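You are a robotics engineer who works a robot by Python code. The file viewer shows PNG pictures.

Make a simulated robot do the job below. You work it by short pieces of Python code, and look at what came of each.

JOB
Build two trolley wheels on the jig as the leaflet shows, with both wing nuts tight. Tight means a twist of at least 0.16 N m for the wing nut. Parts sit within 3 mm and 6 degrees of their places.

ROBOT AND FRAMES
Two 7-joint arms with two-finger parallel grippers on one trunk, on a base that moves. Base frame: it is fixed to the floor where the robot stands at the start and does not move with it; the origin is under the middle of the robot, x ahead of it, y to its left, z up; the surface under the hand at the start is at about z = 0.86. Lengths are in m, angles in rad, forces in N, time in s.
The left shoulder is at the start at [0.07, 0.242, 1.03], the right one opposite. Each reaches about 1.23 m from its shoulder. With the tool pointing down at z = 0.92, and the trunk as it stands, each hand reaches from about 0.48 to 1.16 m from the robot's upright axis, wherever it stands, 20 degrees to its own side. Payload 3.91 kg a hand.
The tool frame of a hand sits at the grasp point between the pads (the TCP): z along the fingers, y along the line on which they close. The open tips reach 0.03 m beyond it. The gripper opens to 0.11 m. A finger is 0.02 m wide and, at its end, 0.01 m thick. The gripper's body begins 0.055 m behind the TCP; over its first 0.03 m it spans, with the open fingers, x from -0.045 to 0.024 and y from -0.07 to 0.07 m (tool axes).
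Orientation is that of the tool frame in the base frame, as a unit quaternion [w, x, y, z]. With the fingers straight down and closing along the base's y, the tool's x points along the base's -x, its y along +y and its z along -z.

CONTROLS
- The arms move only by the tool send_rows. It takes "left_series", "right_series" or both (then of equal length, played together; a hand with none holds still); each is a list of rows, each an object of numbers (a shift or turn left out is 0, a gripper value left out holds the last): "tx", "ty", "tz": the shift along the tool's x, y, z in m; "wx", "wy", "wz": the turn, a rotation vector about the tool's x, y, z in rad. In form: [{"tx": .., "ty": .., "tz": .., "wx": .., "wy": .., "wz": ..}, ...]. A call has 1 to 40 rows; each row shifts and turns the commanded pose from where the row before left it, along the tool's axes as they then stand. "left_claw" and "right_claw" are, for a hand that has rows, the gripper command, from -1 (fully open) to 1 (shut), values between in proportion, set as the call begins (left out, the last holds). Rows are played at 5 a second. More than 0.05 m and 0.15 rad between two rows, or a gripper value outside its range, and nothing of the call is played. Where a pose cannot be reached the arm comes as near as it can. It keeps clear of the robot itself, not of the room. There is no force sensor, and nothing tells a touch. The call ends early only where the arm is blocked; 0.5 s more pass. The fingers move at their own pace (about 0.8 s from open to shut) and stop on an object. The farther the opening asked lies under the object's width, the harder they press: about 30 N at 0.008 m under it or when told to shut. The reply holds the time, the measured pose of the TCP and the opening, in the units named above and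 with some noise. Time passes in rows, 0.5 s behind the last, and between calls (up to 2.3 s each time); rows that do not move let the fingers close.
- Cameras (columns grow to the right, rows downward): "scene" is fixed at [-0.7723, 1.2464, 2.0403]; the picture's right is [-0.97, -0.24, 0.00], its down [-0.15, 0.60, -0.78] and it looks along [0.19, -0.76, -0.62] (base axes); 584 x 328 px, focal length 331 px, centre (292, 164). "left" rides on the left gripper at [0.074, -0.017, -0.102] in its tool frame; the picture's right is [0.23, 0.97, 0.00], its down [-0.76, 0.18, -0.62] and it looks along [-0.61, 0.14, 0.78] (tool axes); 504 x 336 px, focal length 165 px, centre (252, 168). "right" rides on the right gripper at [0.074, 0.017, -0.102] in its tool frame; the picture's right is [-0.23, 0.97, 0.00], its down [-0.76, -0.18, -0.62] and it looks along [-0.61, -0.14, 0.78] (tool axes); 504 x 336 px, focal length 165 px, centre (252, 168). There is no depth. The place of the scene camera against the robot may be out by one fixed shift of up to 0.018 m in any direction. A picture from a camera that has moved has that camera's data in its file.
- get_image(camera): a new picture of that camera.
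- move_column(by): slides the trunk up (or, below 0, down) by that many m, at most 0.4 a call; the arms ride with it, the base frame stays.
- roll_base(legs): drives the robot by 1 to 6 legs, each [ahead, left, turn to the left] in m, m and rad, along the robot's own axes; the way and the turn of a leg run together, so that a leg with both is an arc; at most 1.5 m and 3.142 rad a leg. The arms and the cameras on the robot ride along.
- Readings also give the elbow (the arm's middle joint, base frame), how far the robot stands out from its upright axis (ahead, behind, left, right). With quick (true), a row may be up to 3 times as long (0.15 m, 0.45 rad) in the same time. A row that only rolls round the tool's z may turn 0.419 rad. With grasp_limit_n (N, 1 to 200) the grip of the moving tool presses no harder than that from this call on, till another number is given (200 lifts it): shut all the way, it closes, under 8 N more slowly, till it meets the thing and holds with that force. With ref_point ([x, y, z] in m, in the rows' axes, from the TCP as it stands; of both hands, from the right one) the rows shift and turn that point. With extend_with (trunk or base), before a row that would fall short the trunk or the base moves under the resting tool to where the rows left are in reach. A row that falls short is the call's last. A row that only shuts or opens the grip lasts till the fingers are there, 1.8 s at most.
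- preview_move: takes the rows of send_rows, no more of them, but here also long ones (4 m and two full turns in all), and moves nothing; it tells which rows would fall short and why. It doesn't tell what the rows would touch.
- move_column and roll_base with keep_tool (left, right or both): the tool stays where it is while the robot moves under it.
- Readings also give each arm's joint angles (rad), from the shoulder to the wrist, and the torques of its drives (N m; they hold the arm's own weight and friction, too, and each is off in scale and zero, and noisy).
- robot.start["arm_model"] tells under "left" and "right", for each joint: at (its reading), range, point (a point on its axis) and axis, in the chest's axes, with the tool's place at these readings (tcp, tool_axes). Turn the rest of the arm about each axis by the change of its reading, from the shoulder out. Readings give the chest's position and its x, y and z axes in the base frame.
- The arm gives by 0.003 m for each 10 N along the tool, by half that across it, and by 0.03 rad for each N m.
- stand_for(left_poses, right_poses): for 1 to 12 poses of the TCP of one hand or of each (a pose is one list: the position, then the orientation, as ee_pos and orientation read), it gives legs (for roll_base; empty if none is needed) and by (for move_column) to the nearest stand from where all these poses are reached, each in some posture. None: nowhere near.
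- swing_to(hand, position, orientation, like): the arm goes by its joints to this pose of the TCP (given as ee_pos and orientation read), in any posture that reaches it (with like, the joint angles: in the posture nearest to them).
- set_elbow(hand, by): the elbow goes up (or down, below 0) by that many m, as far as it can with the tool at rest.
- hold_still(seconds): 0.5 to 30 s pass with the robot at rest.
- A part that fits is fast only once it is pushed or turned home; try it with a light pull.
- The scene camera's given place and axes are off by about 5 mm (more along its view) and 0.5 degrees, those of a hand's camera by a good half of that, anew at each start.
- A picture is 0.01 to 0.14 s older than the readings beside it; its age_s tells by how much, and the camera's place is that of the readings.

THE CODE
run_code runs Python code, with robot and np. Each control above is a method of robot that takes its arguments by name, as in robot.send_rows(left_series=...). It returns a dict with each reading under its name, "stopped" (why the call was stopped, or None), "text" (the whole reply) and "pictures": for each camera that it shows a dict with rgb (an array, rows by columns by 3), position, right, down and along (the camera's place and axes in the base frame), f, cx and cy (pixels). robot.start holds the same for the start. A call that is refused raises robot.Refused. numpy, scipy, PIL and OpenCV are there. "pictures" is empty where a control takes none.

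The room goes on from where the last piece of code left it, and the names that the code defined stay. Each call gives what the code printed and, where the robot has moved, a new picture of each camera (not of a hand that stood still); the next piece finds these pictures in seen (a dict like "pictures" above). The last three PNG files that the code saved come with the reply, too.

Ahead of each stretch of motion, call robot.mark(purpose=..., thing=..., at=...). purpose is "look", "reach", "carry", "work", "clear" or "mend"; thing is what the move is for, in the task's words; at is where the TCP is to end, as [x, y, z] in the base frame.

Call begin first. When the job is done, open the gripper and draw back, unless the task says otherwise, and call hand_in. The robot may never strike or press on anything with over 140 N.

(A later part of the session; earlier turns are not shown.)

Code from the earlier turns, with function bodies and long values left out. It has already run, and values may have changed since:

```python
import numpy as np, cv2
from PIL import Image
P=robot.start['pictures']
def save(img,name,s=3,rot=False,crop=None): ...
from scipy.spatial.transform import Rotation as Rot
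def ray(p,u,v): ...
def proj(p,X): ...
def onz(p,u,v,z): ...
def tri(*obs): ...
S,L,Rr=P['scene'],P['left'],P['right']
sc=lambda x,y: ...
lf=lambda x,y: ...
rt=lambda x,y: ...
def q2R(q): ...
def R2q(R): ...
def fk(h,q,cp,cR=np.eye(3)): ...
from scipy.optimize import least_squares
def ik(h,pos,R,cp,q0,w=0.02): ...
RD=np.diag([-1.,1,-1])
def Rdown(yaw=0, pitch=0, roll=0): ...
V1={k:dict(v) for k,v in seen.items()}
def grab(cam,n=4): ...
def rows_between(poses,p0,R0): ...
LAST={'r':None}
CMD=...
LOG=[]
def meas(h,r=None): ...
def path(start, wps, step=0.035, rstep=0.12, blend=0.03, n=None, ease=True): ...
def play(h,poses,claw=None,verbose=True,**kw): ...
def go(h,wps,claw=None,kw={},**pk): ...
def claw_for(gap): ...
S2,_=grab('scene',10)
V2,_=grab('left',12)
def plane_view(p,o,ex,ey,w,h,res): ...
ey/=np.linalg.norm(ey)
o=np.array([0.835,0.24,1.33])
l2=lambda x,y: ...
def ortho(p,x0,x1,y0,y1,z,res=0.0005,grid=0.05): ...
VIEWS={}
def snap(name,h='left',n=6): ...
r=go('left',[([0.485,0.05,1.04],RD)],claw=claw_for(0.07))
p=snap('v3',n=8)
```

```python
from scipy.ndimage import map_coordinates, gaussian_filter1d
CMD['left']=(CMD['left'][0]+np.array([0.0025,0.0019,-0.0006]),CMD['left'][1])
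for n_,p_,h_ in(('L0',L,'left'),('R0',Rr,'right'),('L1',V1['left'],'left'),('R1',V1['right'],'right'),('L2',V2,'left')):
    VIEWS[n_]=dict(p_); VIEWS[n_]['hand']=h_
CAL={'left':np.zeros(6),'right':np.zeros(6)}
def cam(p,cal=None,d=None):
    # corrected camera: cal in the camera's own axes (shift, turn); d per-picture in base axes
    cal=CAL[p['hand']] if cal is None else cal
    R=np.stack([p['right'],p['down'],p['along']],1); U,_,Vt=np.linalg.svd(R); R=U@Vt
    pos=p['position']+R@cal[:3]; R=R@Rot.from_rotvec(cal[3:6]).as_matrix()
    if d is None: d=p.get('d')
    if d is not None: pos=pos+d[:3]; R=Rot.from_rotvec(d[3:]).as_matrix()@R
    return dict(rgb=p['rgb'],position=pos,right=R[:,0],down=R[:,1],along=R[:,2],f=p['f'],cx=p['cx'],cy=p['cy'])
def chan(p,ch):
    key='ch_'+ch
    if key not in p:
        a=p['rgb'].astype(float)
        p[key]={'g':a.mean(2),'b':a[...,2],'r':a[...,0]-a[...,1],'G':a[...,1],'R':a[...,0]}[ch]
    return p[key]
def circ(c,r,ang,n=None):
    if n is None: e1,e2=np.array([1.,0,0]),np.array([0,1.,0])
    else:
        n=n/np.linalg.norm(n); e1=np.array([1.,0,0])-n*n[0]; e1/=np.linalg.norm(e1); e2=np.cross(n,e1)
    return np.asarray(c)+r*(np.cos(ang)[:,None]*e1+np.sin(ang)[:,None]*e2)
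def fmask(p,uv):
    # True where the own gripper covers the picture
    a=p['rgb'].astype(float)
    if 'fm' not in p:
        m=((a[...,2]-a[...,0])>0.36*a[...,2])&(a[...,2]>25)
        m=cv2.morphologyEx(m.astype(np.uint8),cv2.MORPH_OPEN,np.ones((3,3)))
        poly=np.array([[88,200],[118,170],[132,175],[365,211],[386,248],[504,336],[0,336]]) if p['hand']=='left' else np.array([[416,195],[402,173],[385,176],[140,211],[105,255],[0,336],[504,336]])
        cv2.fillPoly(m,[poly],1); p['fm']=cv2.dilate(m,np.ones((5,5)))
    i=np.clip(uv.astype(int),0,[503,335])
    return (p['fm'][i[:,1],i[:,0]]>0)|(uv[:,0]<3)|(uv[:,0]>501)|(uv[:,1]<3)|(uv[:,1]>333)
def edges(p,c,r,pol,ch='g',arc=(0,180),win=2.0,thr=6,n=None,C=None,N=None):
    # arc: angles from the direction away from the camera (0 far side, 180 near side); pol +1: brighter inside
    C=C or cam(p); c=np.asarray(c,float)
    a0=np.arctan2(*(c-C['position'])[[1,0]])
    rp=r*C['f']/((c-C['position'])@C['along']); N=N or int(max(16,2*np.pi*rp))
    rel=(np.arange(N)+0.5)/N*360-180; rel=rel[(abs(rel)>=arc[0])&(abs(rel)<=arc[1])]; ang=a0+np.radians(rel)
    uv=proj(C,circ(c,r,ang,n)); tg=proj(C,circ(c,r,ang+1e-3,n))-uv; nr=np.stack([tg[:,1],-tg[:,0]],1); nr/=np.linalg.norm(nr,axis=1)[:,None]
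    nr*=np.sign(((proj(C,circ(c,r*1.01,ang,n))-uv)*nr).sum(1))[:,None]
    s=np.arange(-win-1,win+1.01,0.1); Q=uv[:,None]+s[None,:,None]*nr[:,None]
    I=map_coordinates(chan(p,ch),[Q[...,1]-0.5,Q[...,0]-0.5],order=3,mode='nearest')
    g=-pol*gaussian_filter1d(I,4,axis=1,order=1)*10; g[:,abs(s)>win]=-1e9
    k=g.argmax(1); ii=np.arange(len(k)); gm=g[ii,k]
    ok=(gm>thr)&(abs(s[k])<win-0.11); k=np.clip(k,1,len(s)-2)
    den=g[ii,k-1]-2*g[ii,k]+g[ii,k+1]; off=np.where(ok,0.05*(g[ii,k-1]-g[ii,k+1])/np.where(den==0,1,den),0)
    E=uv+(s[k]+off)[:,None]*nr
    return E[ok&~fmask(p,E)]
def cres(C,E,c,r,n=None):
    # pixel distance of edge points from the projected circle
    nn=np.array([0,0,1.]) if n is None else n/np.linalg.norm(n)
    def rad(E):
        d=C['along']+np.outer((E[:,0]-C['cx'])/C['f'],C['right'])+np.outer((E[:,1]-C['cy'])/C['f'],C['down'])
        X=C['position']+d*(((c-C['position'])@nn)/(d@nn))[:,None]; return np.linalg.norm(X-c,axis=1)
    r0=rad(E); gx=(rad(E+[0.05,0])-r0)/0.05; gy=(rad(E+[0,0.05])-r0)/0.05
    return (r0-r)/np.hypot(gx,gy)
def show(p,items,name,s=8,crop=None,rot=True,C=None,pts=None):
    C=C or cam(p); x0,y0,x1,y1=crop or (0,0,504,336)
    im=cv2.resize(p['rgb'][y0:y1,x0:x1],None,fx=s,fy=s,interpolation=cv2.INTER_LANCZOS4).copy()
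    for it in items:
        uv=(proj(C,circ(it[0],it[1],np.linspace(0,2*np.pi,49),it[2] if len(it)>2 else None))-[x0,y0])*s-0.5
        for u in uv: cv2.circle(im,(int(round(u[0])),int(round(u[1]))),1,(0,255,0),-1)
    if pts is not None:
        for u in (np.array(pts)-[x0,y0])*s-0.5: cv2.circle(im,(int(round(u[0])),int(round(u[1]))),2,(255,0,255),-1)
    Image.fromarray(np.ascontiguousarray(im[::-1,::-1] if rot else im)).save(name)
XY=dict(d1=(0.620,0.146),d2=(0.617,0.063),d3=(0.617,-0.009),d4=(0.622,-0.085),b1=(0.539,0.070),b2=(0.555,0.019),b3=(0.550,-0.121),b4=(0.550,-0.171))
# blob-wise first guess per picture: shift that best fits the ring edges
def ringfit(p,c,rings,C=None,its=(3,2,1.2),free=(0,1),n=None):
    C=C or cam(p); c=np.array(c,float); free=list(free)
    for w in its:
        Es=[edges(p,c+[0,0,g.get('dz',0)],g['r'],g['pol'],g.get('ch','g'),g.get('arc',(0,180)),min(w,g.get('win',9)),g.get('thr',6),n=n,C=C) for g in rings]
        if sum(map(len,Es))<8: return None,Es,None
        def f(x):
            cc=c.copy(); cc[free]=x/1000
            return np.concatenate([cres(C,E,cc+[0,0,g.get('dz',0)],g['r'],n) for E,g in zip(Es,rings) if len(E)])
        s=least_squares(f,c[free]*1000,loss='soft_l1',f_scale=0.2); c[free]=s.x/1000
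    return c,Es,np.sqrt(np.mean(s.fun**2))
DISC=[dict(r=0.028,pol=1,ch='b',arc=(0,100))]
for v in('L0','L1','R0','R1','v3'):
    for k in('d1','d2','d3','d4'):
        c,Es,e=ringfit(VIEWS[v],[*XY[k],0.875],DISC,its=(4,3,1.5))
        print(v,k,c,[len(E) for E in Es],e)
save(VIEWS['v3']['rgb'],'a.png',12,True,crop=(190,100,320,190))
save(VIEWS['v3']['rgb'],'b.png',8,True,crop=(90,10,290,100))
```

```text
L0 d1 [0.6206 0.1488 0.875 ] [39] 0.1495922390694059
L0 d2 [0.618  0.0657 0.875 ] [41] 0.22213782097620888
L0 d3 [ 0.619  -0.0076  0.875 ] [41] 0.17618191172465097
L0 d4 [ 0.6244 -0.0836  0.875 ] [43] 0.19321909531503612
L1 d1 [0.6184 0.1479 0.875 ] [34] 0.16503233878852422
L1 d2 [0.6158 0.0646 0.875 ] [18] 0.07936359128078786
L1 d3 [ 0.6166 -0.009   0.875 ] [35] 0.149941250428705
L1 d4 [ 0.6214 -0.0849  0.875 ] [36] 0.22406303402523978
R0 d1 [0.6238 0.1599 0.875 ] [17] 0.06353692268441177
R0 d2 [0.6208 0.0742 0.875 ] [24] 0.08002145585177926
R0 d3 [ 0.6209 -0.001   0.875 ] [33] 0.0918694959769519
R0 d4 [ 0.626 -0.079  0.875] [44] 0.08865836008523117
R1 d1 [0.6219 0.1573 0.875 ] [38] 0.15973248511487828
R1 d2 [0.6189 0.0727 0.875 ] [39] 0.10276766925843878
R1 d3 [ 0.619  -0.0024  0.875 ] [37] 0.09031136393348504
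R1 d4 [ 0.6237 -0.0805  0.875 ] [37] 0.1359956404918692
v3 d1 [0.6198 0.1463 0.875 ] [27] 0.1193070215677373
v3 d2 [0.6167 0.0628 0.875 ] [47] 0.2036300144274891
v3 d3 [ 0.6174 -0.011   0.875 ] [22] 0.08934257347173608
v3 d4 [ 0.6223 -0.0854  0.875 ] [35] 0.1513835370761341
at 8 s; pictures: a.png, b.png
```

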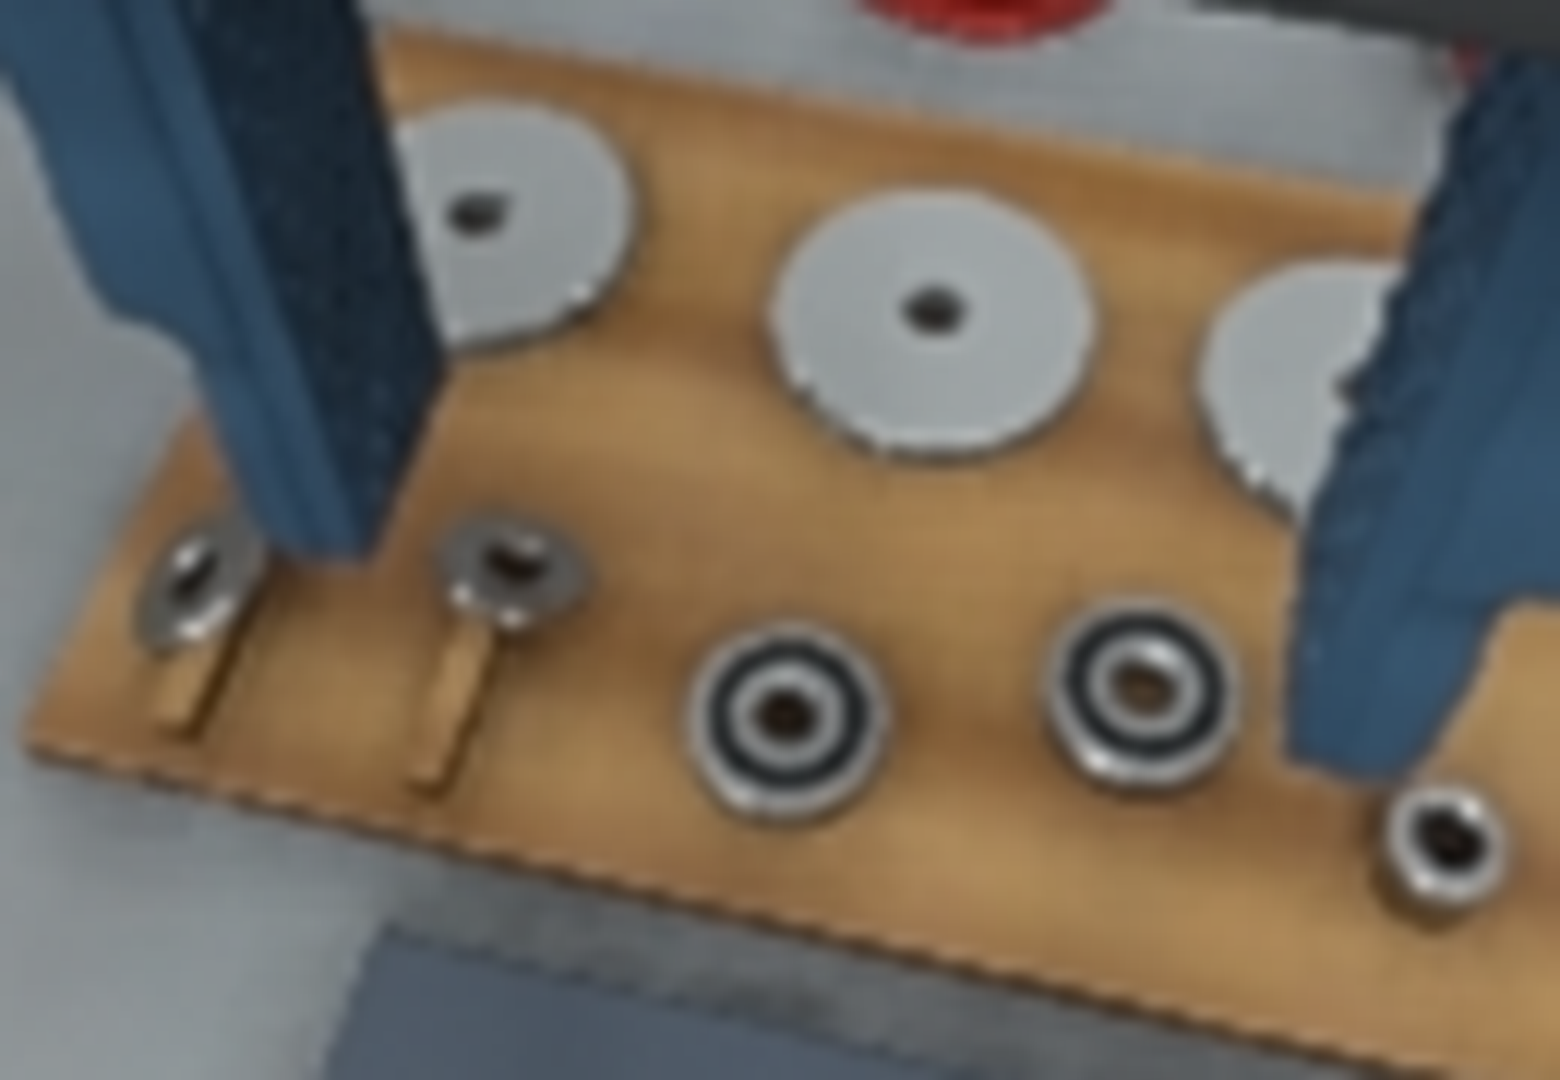

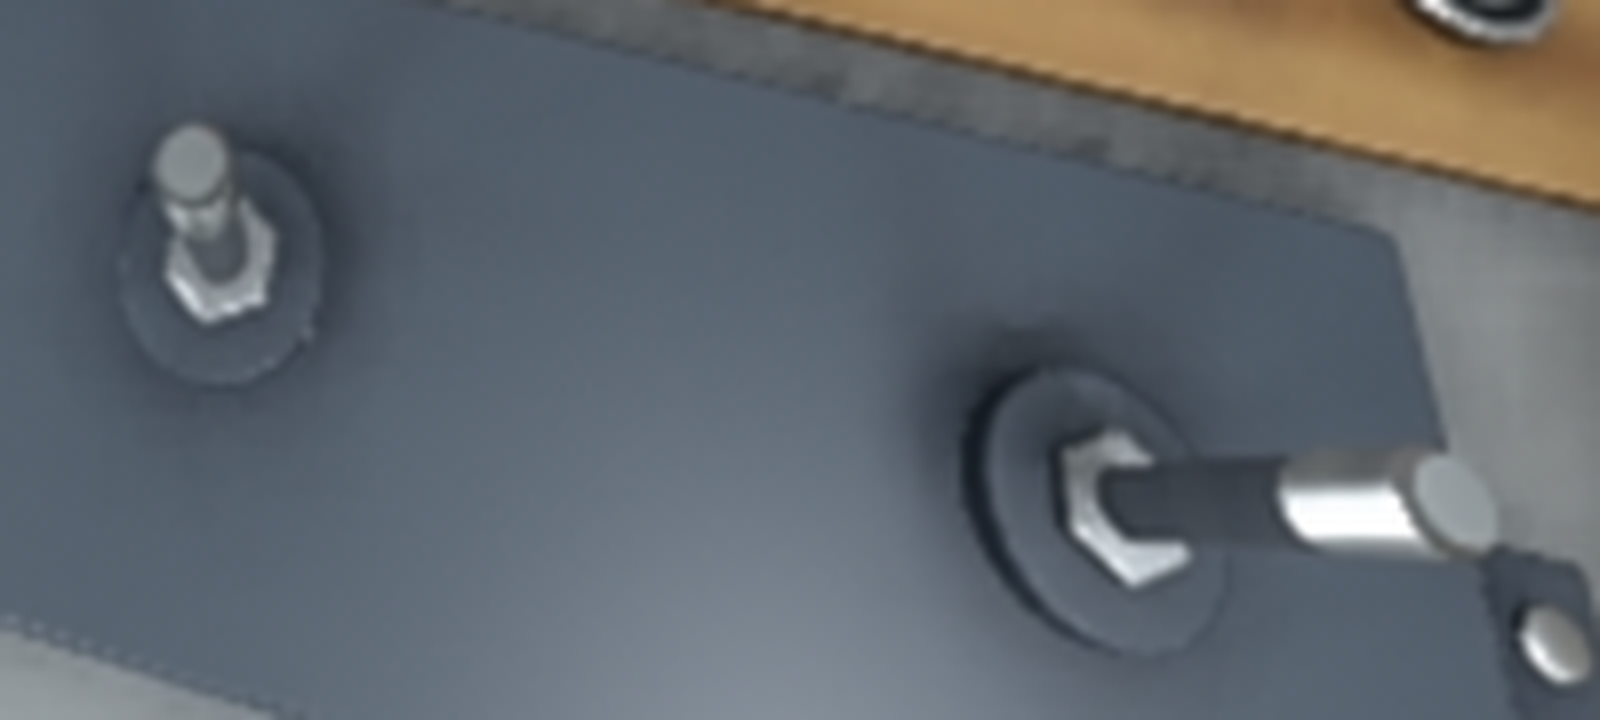

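```python
r=go('left',[([0.620,0.146,0.945],RD)])
p=snap('v4',n=8)
save(p['rgb'],'left.png',5,True,crop=(90,0,400,210))
```

```text
left t 10.3 n 7 stop None pos [0.6165 0.1479 0.9461] err mm [-3.5  1.9  1.1] rot [0.11 0.11 0.23] gap 0.07
at 10 s; pictures: scene, left, left.png
```

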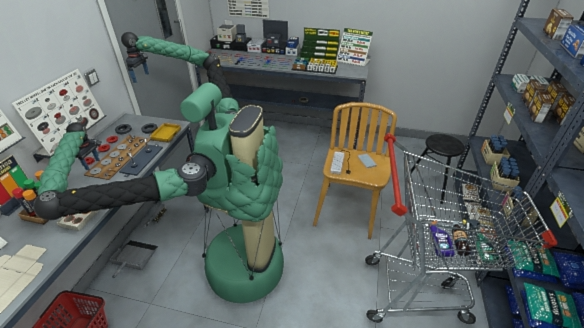

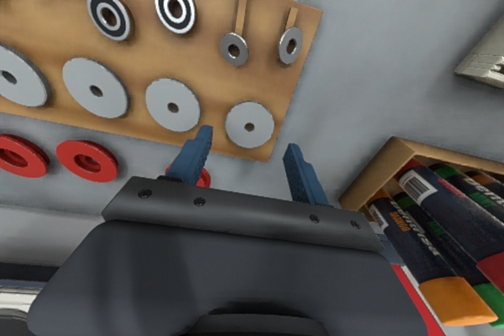

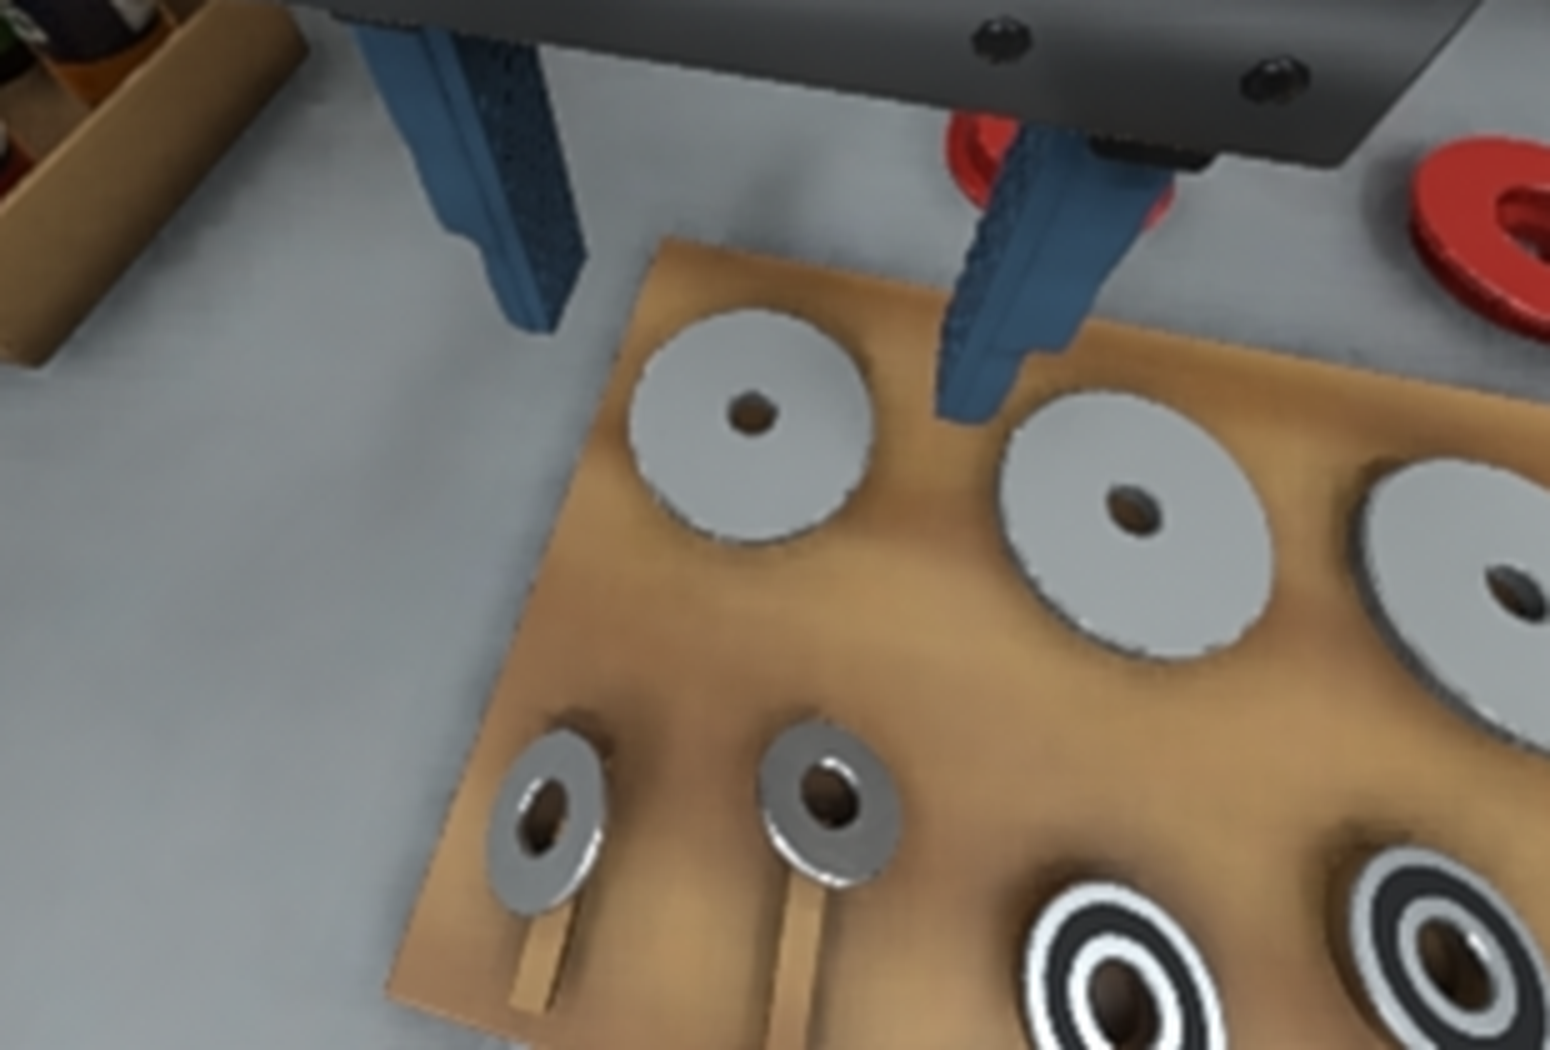

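```python
def Rc_of(p):
    R=np.stack([p['right'],p['down'],p['along']],1); U,_,Vt=np.linalg.svd(R); return U@Vt
NOM={}
for h in('left','right'):
    p=P[h]; Rt=q2R(robot.start[h+'_orientation']); t=np.array(robot.start[h+'_ee_pos'])
    NOM[h]=(Rt.T@(p['position']-t),Rt.T@Rc_of(p)); print(h,NOM[h])
def tcp_of(p,h=None):
    h=h or p['hand']; Rt=Rc_of(p)@NOM[h][1].T; return p['position']-Rt@NOM[h][0],Rt
for v in('v3','v4'):
    t,Rt=tcp_of(VIEWS[v]); print(v,t,VIEWS[v]['tcp'][0],np.degrees(Rot.from_matrix(Rt@RD.T).as_rotvec()))
t,Rt=tcp_of(seen['left'],'left'); print(t,np.degrees(Rot.from_matrix(Rt@RD.T).as_rotvec()))
print(LAST['r']['text'])
for h,c,r in LOG:
    cR=np.array(r['chest axes']).T
    pp,RR,_=fk('left',r['left_joint angles'],np.array(r['chest position']),cR); print(pp-np.array(r['left_ee_pos']))
```

```text
left (array([ 0.0749, -0.0173, -0.1036]), array([[ 0.2302, -0.7593, -0.6087],
       [ 0.9731,  0.1798,  0.1438],
       [ 0.0002, -0.6255,  0.7803]]))
right (array([ 0.0735,  0.0195, -0.1041]), array([[-0.2269, -0.7607, -0.6081],
       [ 0.9739, -0.1777, -0.1411],
       [-0.0007, -0.6243,  0.7812]]))
v3 [0.4885 0.0521 1.0409] [0.4875 0.0518 1.0395] [ 0.1559  0.2214 -0.0432]
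v4 [0.617  0.1487 0.9456] [0.6165 0.1479 0.9461] [ 0.1691  0.2656 -0.0715]
[0.617  0.1487 0.9456] [ 0.1691  0.2656 -0.0715]
t: 10.3
left_ee_pos: [0.6165, 0.1479, 0.9461]
left_orientation: [-0.001, -0.002, 1.0, 0.001]
left_finger_gap: 0.07
left_joint angles: [1.728, 0.745, -1.56, 1.876, -1.431, 1.648, -2.005]
left_joint torques: [47.85, -3.41, 15.87, -1.57, 0.21, 0.26, 0.1]
left_elbow: [0.3612, 0.5836, 1.0973]
right_ee_pos: [0.5324, -0.3252, 1.2503]
right_orientation: [-0.002, -0.001, 1.0, 0.001]
right_finger_gap: 0.1099
right_joint angles: [2.138, 0.962, -1.489, 1.785, -1.108, 2.012, -2.199]
right_joint torques: [22.39, -18.82, 8.51, -12.71, -0.13, -0.92, -0.25]
right_elbow: [0.2365, -0.6643, 1.2173]
left joints allow a turn about the tool's z of: [0.873, -5.061]
trunk travel left (down, up): [-0.475, 0.465]
robot x, y, heading: [-0.1252, 0.0034, 0.001]
stands out: [0.796, 0.27, 0.66, 0.753]
chest position: [-0.1131, -0.001, 1.0309]
chest axes: [[1.0, 0.0031, -0.0091], [-0.0031, 1.0, 0.0011], [0.0092, -0.0011, 1.0]]
[-0.0108  0.001   0.0056]
[-0.0095  0.0016  0.0062]
[-0.0079  0.0003  0.0055]
at 10 s; pictures: none, as the robot has not moved
```

```python
NOM['left']=(np.array([0.074,-0.017,-0.102]),NOM['left'][1]); NOM['right']=(np.array([0.074,0.017,-0.102]),NOM['right'][1])
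# ring models: (name of radius, polarity, channel, arc)
RAD=dict(do=0.028,dh=0.0055,b1=0.0122,b2=0.0083,at=0.0044)
KIND={'d':[('do',1,'b',(0,100)),('dh',-1,'g',(0,180))],'b':[('b1',-1,'g',(0,180)),('b2',1,'g',(0,180))],'a':[('at',1,'g',(0,100))]}
ZZ=dict(d=0.875,b=0.877,a=0.955)
def rings_of(k): return [dict(r=RAD[a],pol=b,ch=c,arc=d,win=(1.6 if k[0]=='b' else 9)) for a,b,c,d in KIND[k[0]]]
OBS={}
def observe(v,keys,its=(3,2,1.2),quiet=False,off=None):
    p=VIEWS[v]; C=cam(p); sh=np.zeros(2) if off is None else np.array(off)
    for k in keys:
        c0=np.array([*(np.array(XY[k])+sh),ZZ[k[0]]]); u=proj(C,c0)
        if (c0-C['position'])@C['along']<0.03 or not(-5<u[0]<509 and -5<u[1]<341): continue
        c,Es,e=ringfit(p,c0,rings_of(k),its=its)
        if c is None or sum(map(len,Es))<14: continue
        OBS[(v,k)]=Es
        if not quiet: print(v,k,c,[len(E) for E in Es],round(e,3))
for v in('L0','L1','v3','v4'):
    observe(v,['d1','d2','d3','d4'],its=(4,3,2,1.2),off={'L0':(0.001,0.002),'L1':(-0.001,0.001)}.get(v))
    observe(v,['b1','b2','b3','b4'],off={'L0':(0.001,0.002),'L1':(-0.001,0.001)}.get(v))
show(VIEWS['v4'],[],'a.png',6,(40,0,320,170),pts=np.concatenate([E for (v,k),Es in OBS.items() if v=='v4' for E in Es]))
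show(VIEWS['v3'],[],'b.png',8,(90,80,310,190),pts=np.concatenate([E for (v,k),Es in OBS.items() if v=='v3' for E in Es]))
```

```text
L0 d1 [0.6206 0.1487 0.875 ] [39, 16] 0.275
L0 d2 [0.6181 0.0656 0.875 ] [41, 16] 0.295
L0 d3 [ 0.6191 -0.0077  0.875 ] [41, 16] 0.302
L0 d4 [ 0.6244 -0.0837  0.875 ] [43, 16] 0.281
L0 b1 [0.5395 0.0712 0.877 ] [36, 25] 0.257
L0 b2 [0.5564 0.0208 0.877 ] [36, 24] 0.244
L0 b3 [ 0.5514 -0.1205  0.877 ] [22, 16] 0.13
L1 d1 [0.6185 0.1478 0.875 ] [34, 16] 0.277
L1 d2 [0.616  0.0645 0.875 ] [18, 16] 0.242
L1 d3 [ 0.6166 -0.009   0.875 ] [35, 16] 0.23
L1 d4 [ 0.6214 -0.085   0.875 ] [36, 16] 0.289
L1 b1 [0.537  0.0705 0.877 ] [30, 20] 0.135
L1 b2 [0.5539 0.0199 0.877 ] [29, 20] 0.138
L1 b3 [ 0.5487 -0.1216  0.877 ] [31, 21] 0.177
L1 b4 [ 0.5485 -0.1711  0.877 ] [32, 20] 0.174
v3 d1 [0.6199 0.1462 0.875 ] [27, 16] 0.201
v3 d2 [0.6168 0.0627 0.875 ] [47, 16] 0.257
v3 d3 [ 0.6173 -0.011   0.875 ] [22, 2] 0.096
v3 d4 [ 0.6224 -0.0854  0.875 ] [35, 17] 0.253
v3 b1 [0.5383 0.0691 0.877 ] [43, 29] 0.215
v3 b2 [0.5549 0.0188 0.877 ] [43, 29] 0.204
v3 b3 [ 0.5497 -0.1219  0.877 ] [47, 31] 0.221
v3 b4 [ 0.5493 -0.171   0.877 ] [48, 32] 0.224
v4 d1 [0.6201 0.1474 0.875 ] [86, 30] 0.456
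v4 d2 [0.6175 0.0659 0.875 ] [81, 30] 0.514
v4 d3 [ 0.6182 -0.0065  0.875 ] [86, 29] 0.452
v4 d4 [ 0.6223 -0.0829  0.875 ] [35, 20] 0.387
v4 b1 [0.5393 0.0714 0.877 ] [58, 42] 0.257
v4 b2 [0.5559 0.0214 0.877 ] [70, 53] 0.347
at 10 s; pictures: a.png, b.png
```

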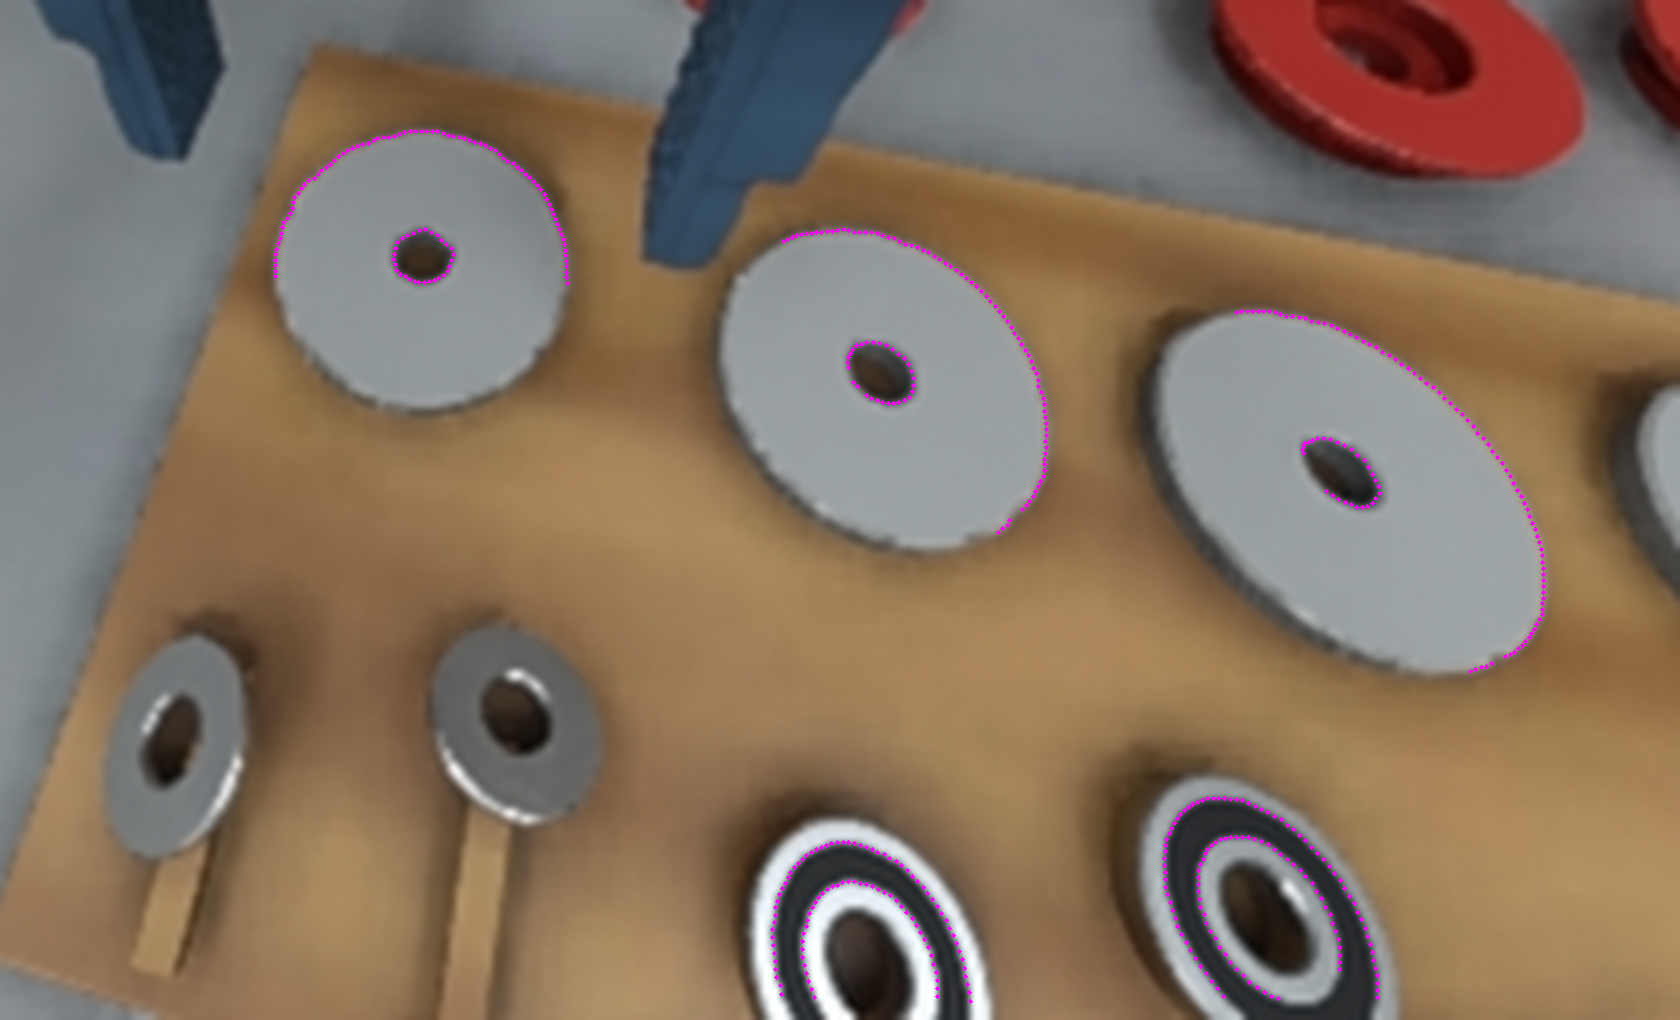

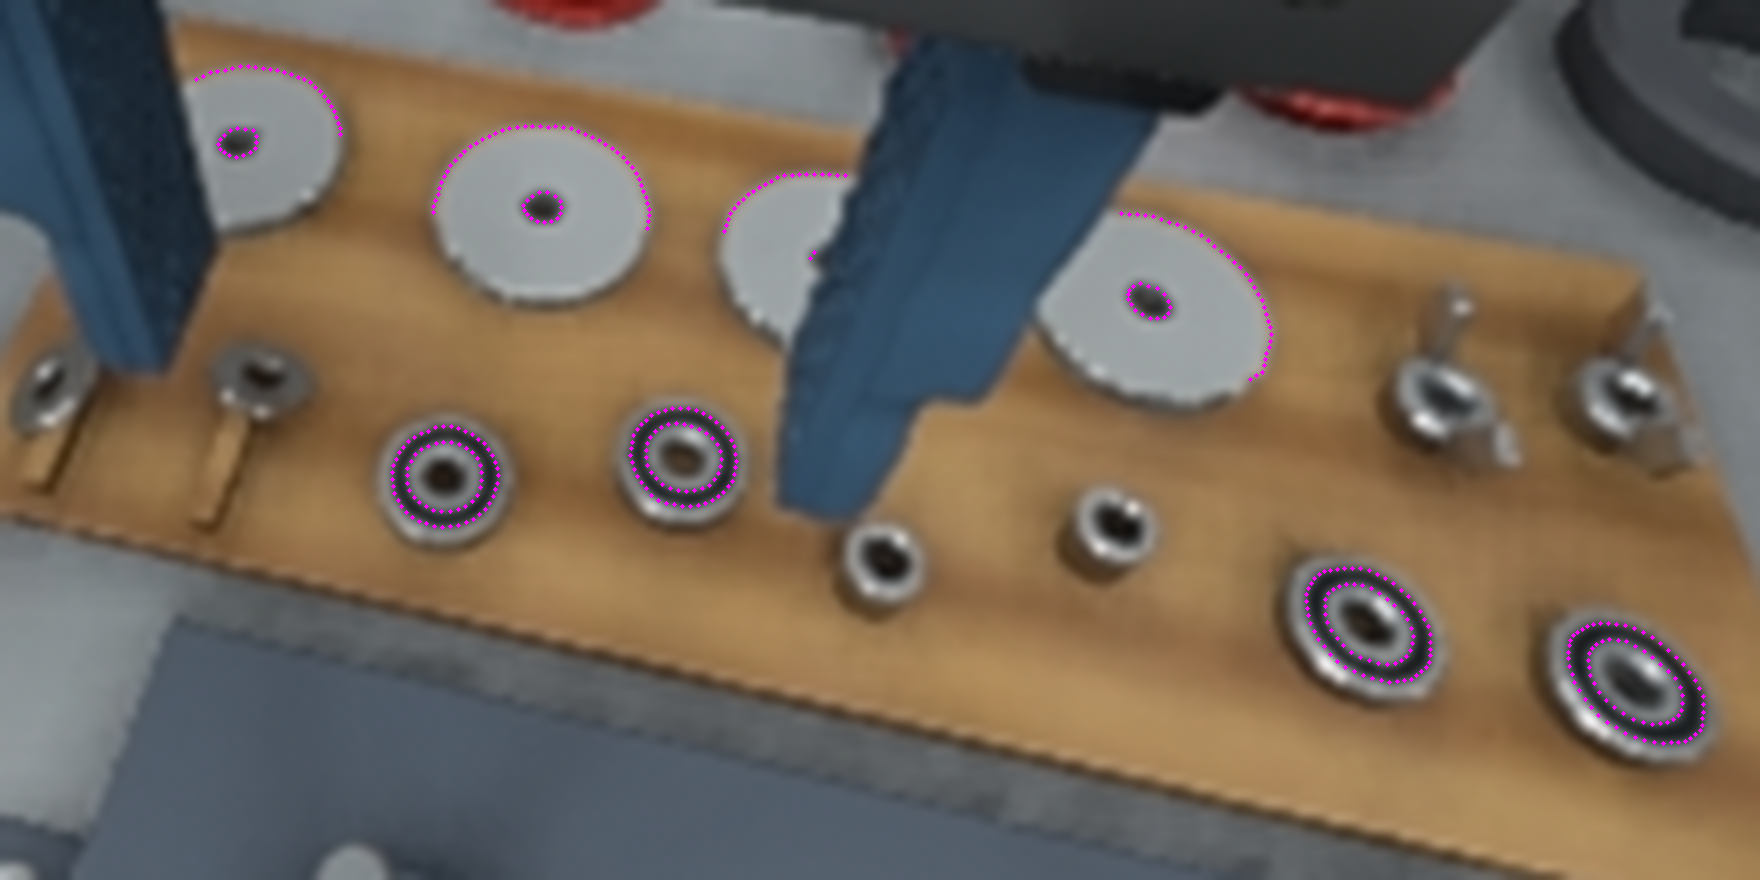

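```python
def zoom(p,crop,s,name,marks=(),grid=5):
    x0,y0,x1,y1=crop
    im=cv2.resize(p['rgb'][y0:y1,x0:x1],None,fx=s,fy=s,interpolation=cv2.INTER_LANCZOS4).copy()
    for u in marks: cv2.circle(im,(int(round((u[0]-x0)*s-.5)),int(round((u[1]-y0)*s-.5))),3,(255,0,255),-1)
    if name: Image.fromarray(im).save(name)
    return im
def tipuv(p,gap,w=0.01,z=0.03,cal=None):
    q=dict(p); q.pop('d',None); C=cam(q,cal); t,Rt=tcp_of(p)
    return proj(C,np.array([t+Rt@[x,s*gap/2,z] for s in(-1,1) for x in(w,-w)]))
print(tipuv(VIEWS['v4'],0.07),tipuv(VIEWS['L0'],0.11))
a=np.hstack([zoom(VIEWS['v4'],(192,115,222,160),20,None,tipuv(VIEWS['v4'],0.07)),zoom(VIEWS['v4'],(275,133,305,178),20,None,tipuv(VIEWS['v4'],0.07))])
Image.fromarray(a).save('a.png')
a=np.hstack([zoom(VIEWS['L2'],(170,112,200,157),20,None,tipuv(VIEWS['L2'],0.11)),zoom(VIEWS['L2'],(295,138,325,183),20,None,tipuv(VIEWS['L2'],0.11))])
Image.fromarray(a).save('b.png')
```

```text
[[213.8741 123.9767]
 [211.9263 144.0379]
 [291.6149 140.8305]
 [283.9319 158.3721]] [[189.5559 118.7047]
 [189.5618 139.5857]
 [311.9387 145.2366]
 [302.8858 162.1453]]
at 10 s; pictures: a.png, b.png
```

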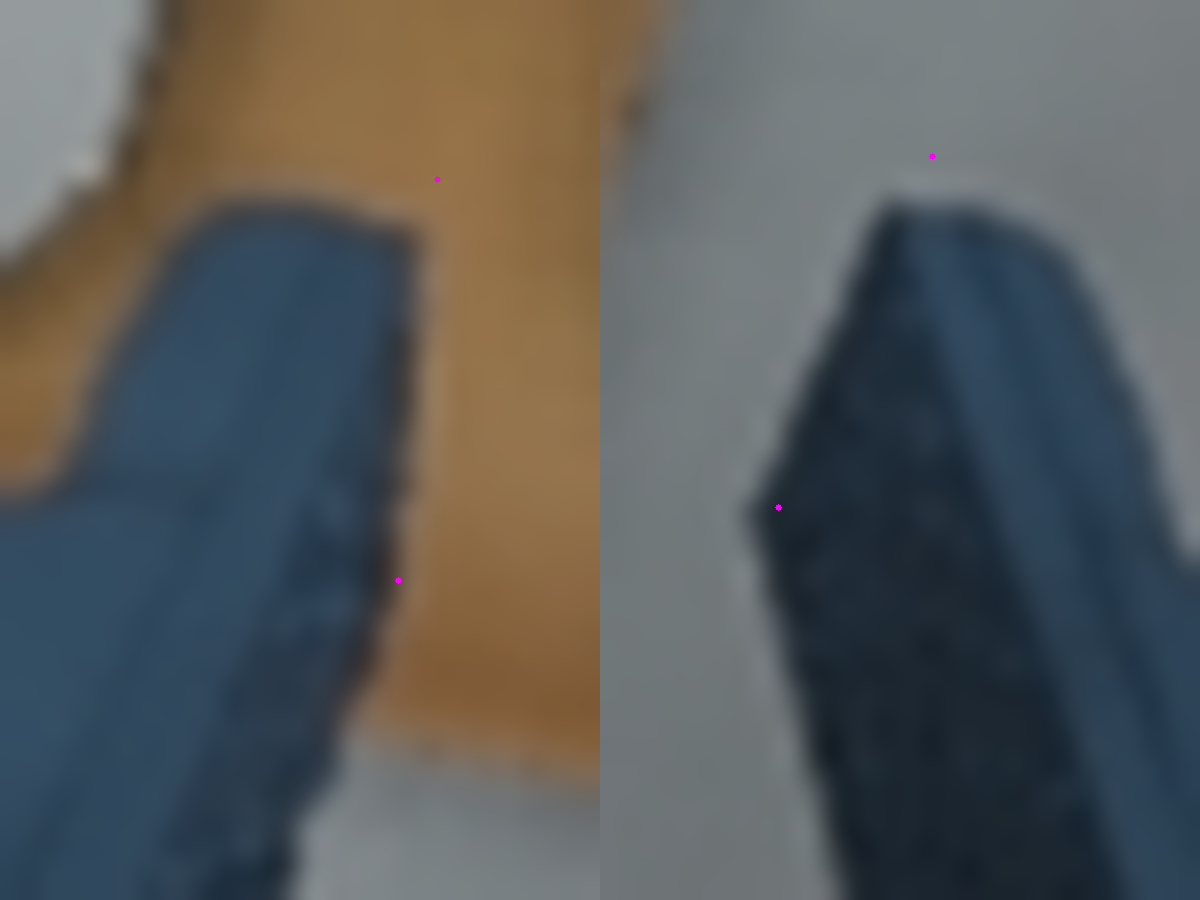

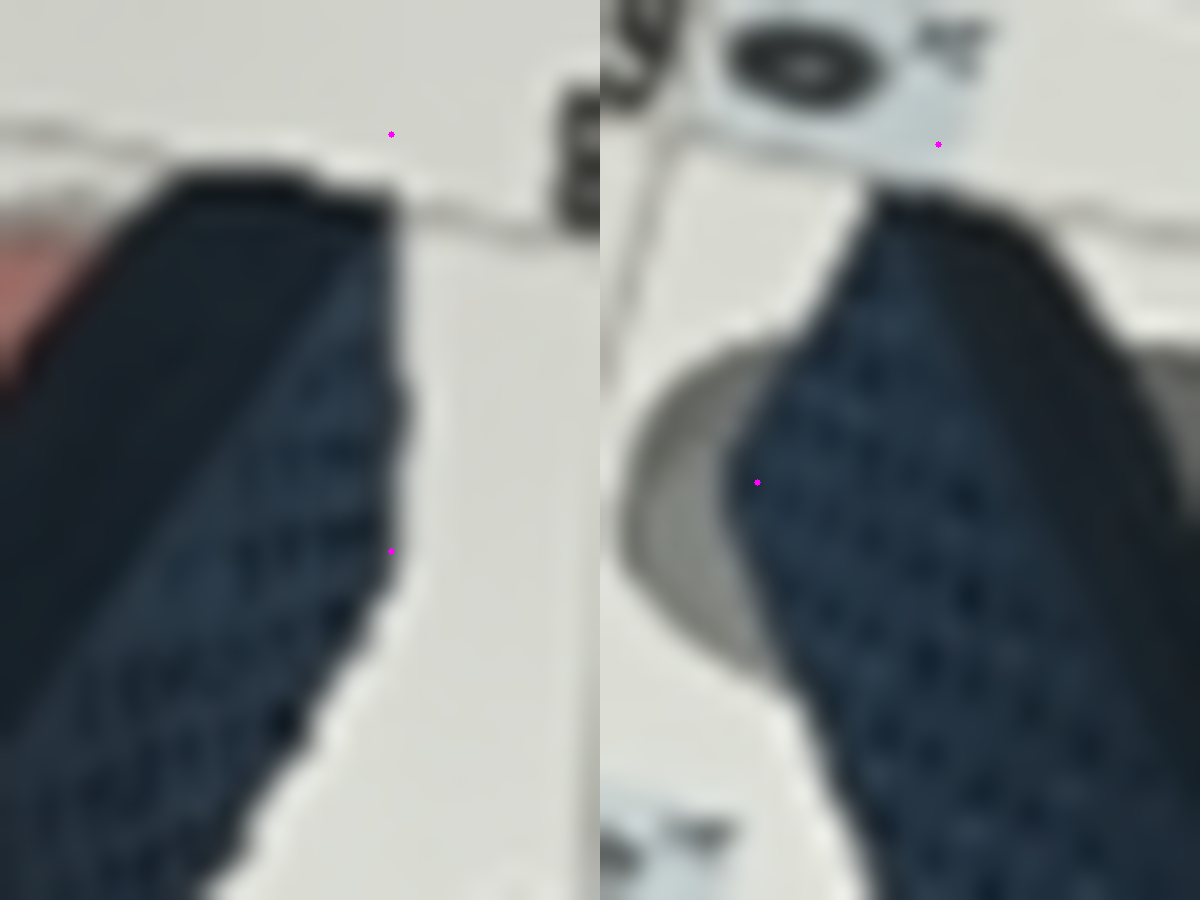

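```python
TIPS={'left':[(0.07,-1,1,213.0,126.6),(0.07,1,1,289.3,142.8),(0.07,1,-1,282.3,158.6),(0.1099,-1,1,189.95,121.6),(0.1099,-1,-1,190.0,140.7),(0.1099,1,1,308.85,147.0),(0.1099,1,-1,301.0,162.0)],'right':[]}
def toolcam(h,cal=None):
    p=dict(hand=h,rgb=None,position=NOM[h][0],right=NOM[h][1][:,0],down=NOM[h][1][:,1],along=NOM[h][1][:,2],f=164.9,cx=252.,cy=168.)
    return cam(p,cal)
FW=[0.009]
def bundle(sp=0.4,sr=0.05,verbose=True,hands=('left',),fixr={}):
    obs={k:v for k,v in OBS.items() if VIEWS[k[0]]['hand'] in hands}
    vs=sorted({v for v,k in obs}); ks=sorted({k for v,k in obs}); zs=sorted({k[0] for k in ks}); rs=sorted({a[0] for z in zs for a in KIND[z]})
    x0=np.r_[np.concatenate([CAL[h] for h in hands]),FW,np.concatenate([VIEWS[v].get('d',np.zeros(6)) for v in vs]),np.ravel([XY[k] for k in ks]),[ZZ[z] for z in zs],[RAD[r] for r in rs]]*1000
    def unpack(x):
        x=x/1000;i=0
        cal={h:x[6*j:6*j+6] for j,h in enumerate(hands)}; i=6*len(hands); w=x[i]; i+=1
        d={v:x[i+6*j:i+6*j+6] for j,v in enumerate(vs)}; i+=6*len(vs)
        xy={k:x[i+2*j:i+2*j+2] for j,k in enumerate(ks)}; i+=2*len(ks)
        z=dict(zip(zs,x[i:i+len(zs)])); i+=len(zs); r=dict(zip(rs,x[i:]))
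        return cal,w,d,xy,z,r
    def f(x,split=False):
        cal,w,d,xy,z,r=unpack(x); out=[]
        Cs={v:cam(VIEWS[v],cal[VIEWS[v]['hand']],d[v]) for v in vs}
        for (v,k),Es in obs.items():
            n=sum(map(len,Es))
            for E,g in zip(Es,KIND[k[0]]):
                if len(E):
                    e=cres(Cs[v],E,np.r_[xy[k],z[k[0]]],r[g[0]]); e=np.sign(e)*np.sqrt(2*0.09*(np.sqrt(1+e*e/0.09)-1)); out.append(e/0.2*np.sqrt(min(1,16/n)))
        out=[np.concatenate(out)]
        tp=[]
        for h in hands:
            C=toolcam(h,cal[h])
            for g,s,sx,u,v_ in TIPS[h]: tp.append((proj(C,[sx*w,s*g/2,0.03])-[u,v_])/0.4)
            out.append(np.r_[cal[h][:3]/0.004,cal[h][3:]/0.008])
        out.append(np.concatenate(tp)); out.append([(w-0.009)/0.002])
        out.append(np.concatenate([np.r_[d[v][:3]/(sp*1e-3),d[v][3:]/np.radians(sr)] for v in vs]))
        out.append([(r[k]-a)/b for k,(a,b) in fixr.items()])
        return out if split else np.concatenate(out)
    s=least_squares(f,x0,x_scale=1.0,diff_step=None,max_nfev=30)
    cal,w,d,xy,z,r=unpack(s.x); sd=unpack(np.sqrt(np.diag(np.linalg.inv(s.jac.T@s.jac))))
    CAL.update(cal); FW[0]=w; XY.update({k:tuple(a) for k,a in xy.items()}); ZZ.update(z); RAD.update(r)
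    for v in vs: VIEWS[v]['d']=d[v]
    if verbose:
        for h in hands: print(h,'cal mm',cal[h][:3]*1000,'deg',np.degrees(cal[h][3:]),'sd',sd[0][h][:3]*1000,np.degrees(sd[0][h][3:]),'cam in tool',toolcam(h)['position'])
        print('w',w,'tips',f(s.x,True)[-4].round(1),'edge rms',np.sqrt(np.mean(f(s.x,True)[0]**2)))
        for v in vs: print(v,(d[v][:3]*1000).round(2),np.degrees(d[v][3:]).round(3))
        print({k:np.round(a,4).tolist() for k,a in xy.items()}); print({k:(round(a,4),round(sd[4][k],4)) for k,a in z.items()},{k:round(a,5) for k,a in r.items()})
bundle()
```

```text
left cal mm [ 1.2015 -0.5872 -3.5912] deg [ 0.0226  0.0042 -0.1111] sd [0.2795 0.3037 0.4556] [0.0963 0.0899 0.0969] cam in tool [ 0.0769 -0.0165 -0.1044]
w 0.009267833780813183 tips [ 1.1 -0.2 -0.4  0.3 -0.   0.3 -0.2 -0.4 -0.4 -1.3  0.2  0.5 -0.3  1.1] edge rms 0.35046141528432384
L0 [-0.14  0.13  0.28] [ 0.009  0.009 -0.09 ]
L1 [ 0.52  0.16 -0.15] [ 0.052 -0.056  0.027]
v3 [-0.14  0.1  -0.01] [-0.027  0.042  0.056]
v4 [-0.24 -0.38 -0.13] [-0.047  0.005  0.032]
{'b1': [0.5366, 0.0701], 'b2': [0.5536, 0.0191], 'b3': [0.5487, -0.1235], 'b4': [0.5484, -0.1734], 'd1': [0.6189, 0.1479], 'd2': [0.6161, 0.0638], 'd3': [0.6169, -0.0101], 'd4': [0.622, -0.0867]}
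{'b': (np.float64(0.8759), np.float64(0.0007)), 'd': (np.float64(0.8743), np.float64(0.0007))} {'b1': np.float64(0.01203), 'b2': np.float64(0.00828), 'dh': np.float64(0.00507), 'do': np.float64(0.02765)}
at 10 s; pictures: none, as the robot has not moved
```

```python
def line_edges(p,A,B,pol,ch,n=60,win=3,thr=4):
    C=cam(p); X=A+np.linspace(0,1,n)[:,None]*(B-A); uv=proj(C,X); tg=uv[-1]-uv[0]; tg/=np.linalg.norm(tg); nr=np.array([tg[1],-tg[0]])
    s=np.arange(-win-1,win+1.01,0.05); Q=uv[:,None]+s[None,:,None]*nr
    I=map_coordinates(chan(p,ch),[Q[...,1]-0.5,Q[...,0]-0.5],order=3,mode='nearest')
    g=gaussian_filter1d(I,8,axis=1,order=1)*20; g=abs(g) if pol==0 else pol*g; g[:,abs(s)>win]=-1e9
    k=g.argmax(1); ok=(g.max(1)>thr)&(abs(s[k])<win-0.1); E=uv+s[k][:,None]*nr
    return E[ok&~fmask(p,E)]
for v in VIEWS:
    a=VIEWS[v]['rgb'].astype(float); VIEWS[v]['ch_w']=a[...,0]-a[...,2]
Es={v:line_edges(VIEWS[v],np.array([0.666,0.17,0.866]),np.array([0.666,-0.1,0.866]),0,'w') for v in('L0','L1','v3','v4')}
for z in(0.864,0.866,0.868,0.870):
    print(z,[ (v,np.median([onz(cam(VIEWS[v]),*e,z)[0] for e in E]).round(4)) for v,E in Es.items()])
Es={v:line_edges(VIEWS[v],np.array([0.53,0.183,0.866]),np.array([0.66,0.183,0.866]),0,'w') for v in('L0','L1','v3','v4')}
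for z in(0.864,0.866,0.868,0.870):
    print(z,[ (v,np.median([onz(cam(VIEWS[v]),*e,z)[1] for e in E]).round(4)) for v,E in Es.items()])
its=[((*XY[k],z),0.028) for k in('d2','d3','d4') for z in(0.8743,0.868)]+[((*XY[k],z),0.015) for k in('b1','b2') for z in(0.8759,0.868)]
show(VIEWS['v4'],its,'a.png',8,(0,0,210,140))
v3=lambda x,y:(cam(VIEWS['v3']),290-x/8,100-y/8)
l1=lambda x,y:(cam(VIEWS['L1']),260-x/5,200-y/5)
print(tri(v3(193,162),l1(547,790)))
for z in(0.95,0.952,0.954,0.956): print(z,onz(*v3(193,162),z),onz(*v3(1457,500),z))
for z in(0.875,0.878,0.881,0.884): print(z,onz(*v3(222,268),z),onz(*v3(1108,510),z),onz(*v3(1128,508),z))
```

```text
0.864 [('L0', np.float64(0.6699)), ('L1', np.float64(0.6701)), ('v3', np.float64(0.6704)), ('v4', np.float64(0.6705))]
0.866 [('L0', np.float64(0.6692)), ('L1', np.float64(0.6689)), ('v3', np.float64(0.6686)), ('v4', np.float64(0.6691))]
0.868 [('L0', np.float64(0.6686)), ('L1', np.float64(0.6677)), ('v3', np.float64(0.6668)), ('v4', np.float64(0.6677))]
0.87 [('L0', np.float64(0.6679)), ('L1', np.float64(0.6665)), ('v3', np.float64(0.6649)), ('v4', np.float64(0.6663))]
0.864 [('L0', np.float64(0.185)), ('L1', np.float64(0.185)), ('v3', np.float64(0.1859)), ('v4', np.float64(0.1855))]
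0.866 [('L0', np.float64(0.1852)), ('L1', np.float64(0.1852)), ('v3', np.float64(0.1848)), ('v4', np.float64(0.1849))]
0.868 [('L0', np.float64(0.1854)), ('L1', np.float64(0.1854)), ('v3', np.float64(0.1838)), ('v4', np.float64(0.1843))]
0.87 [('L0', np.float64(0.1856)), ('L1', np.float64(0.1856)), ('v3', np.float64(0.1827)), ('v4', np.float64(0.1837))]
(array([0.4403, 0.0571, 0.9609]), [array([ 0.1, -0.3]), array([0. , 0.2])])
0.95 [0.4423 0.0584 0.95  ] [ 0.4425 -0.0956  0.95  ]
0.952 [0.442  0.0581 0.952 ] [ 0.4422 -0.0942  0.952 ]
0.954 [0.4417 0.0579 0.954 ] [ 0.4419 -0.0929  0.954 ]
0.956 [0.4414 0.0577 0.956 ] [ 0.4416 -0.0916  0.956 ]
0.875 [0.4393 0.0574 0.875 ] [ 0.4402 -0.0904  0.875 ] [ 0.4412 -0.0935  0.875 ]
0.878 [0.439  0.0572 0.878 ] [ 0.4398 -0.089   0.878 ] [ 0.4408 -0.0921  0.878 ]
0.881 [0.4387 0.057  0.881 ] [ 0.4395 -0.0876  0.881 ] [ 0.4405 -0.0907  0.881 ]
0.884 [0.4384 0.0567 0.884 ] [ 0.4392 -0.0862  0.884 ] [ 0.4402 -0.0893  0.884 ]
at 10 s; pictures: a.png
```

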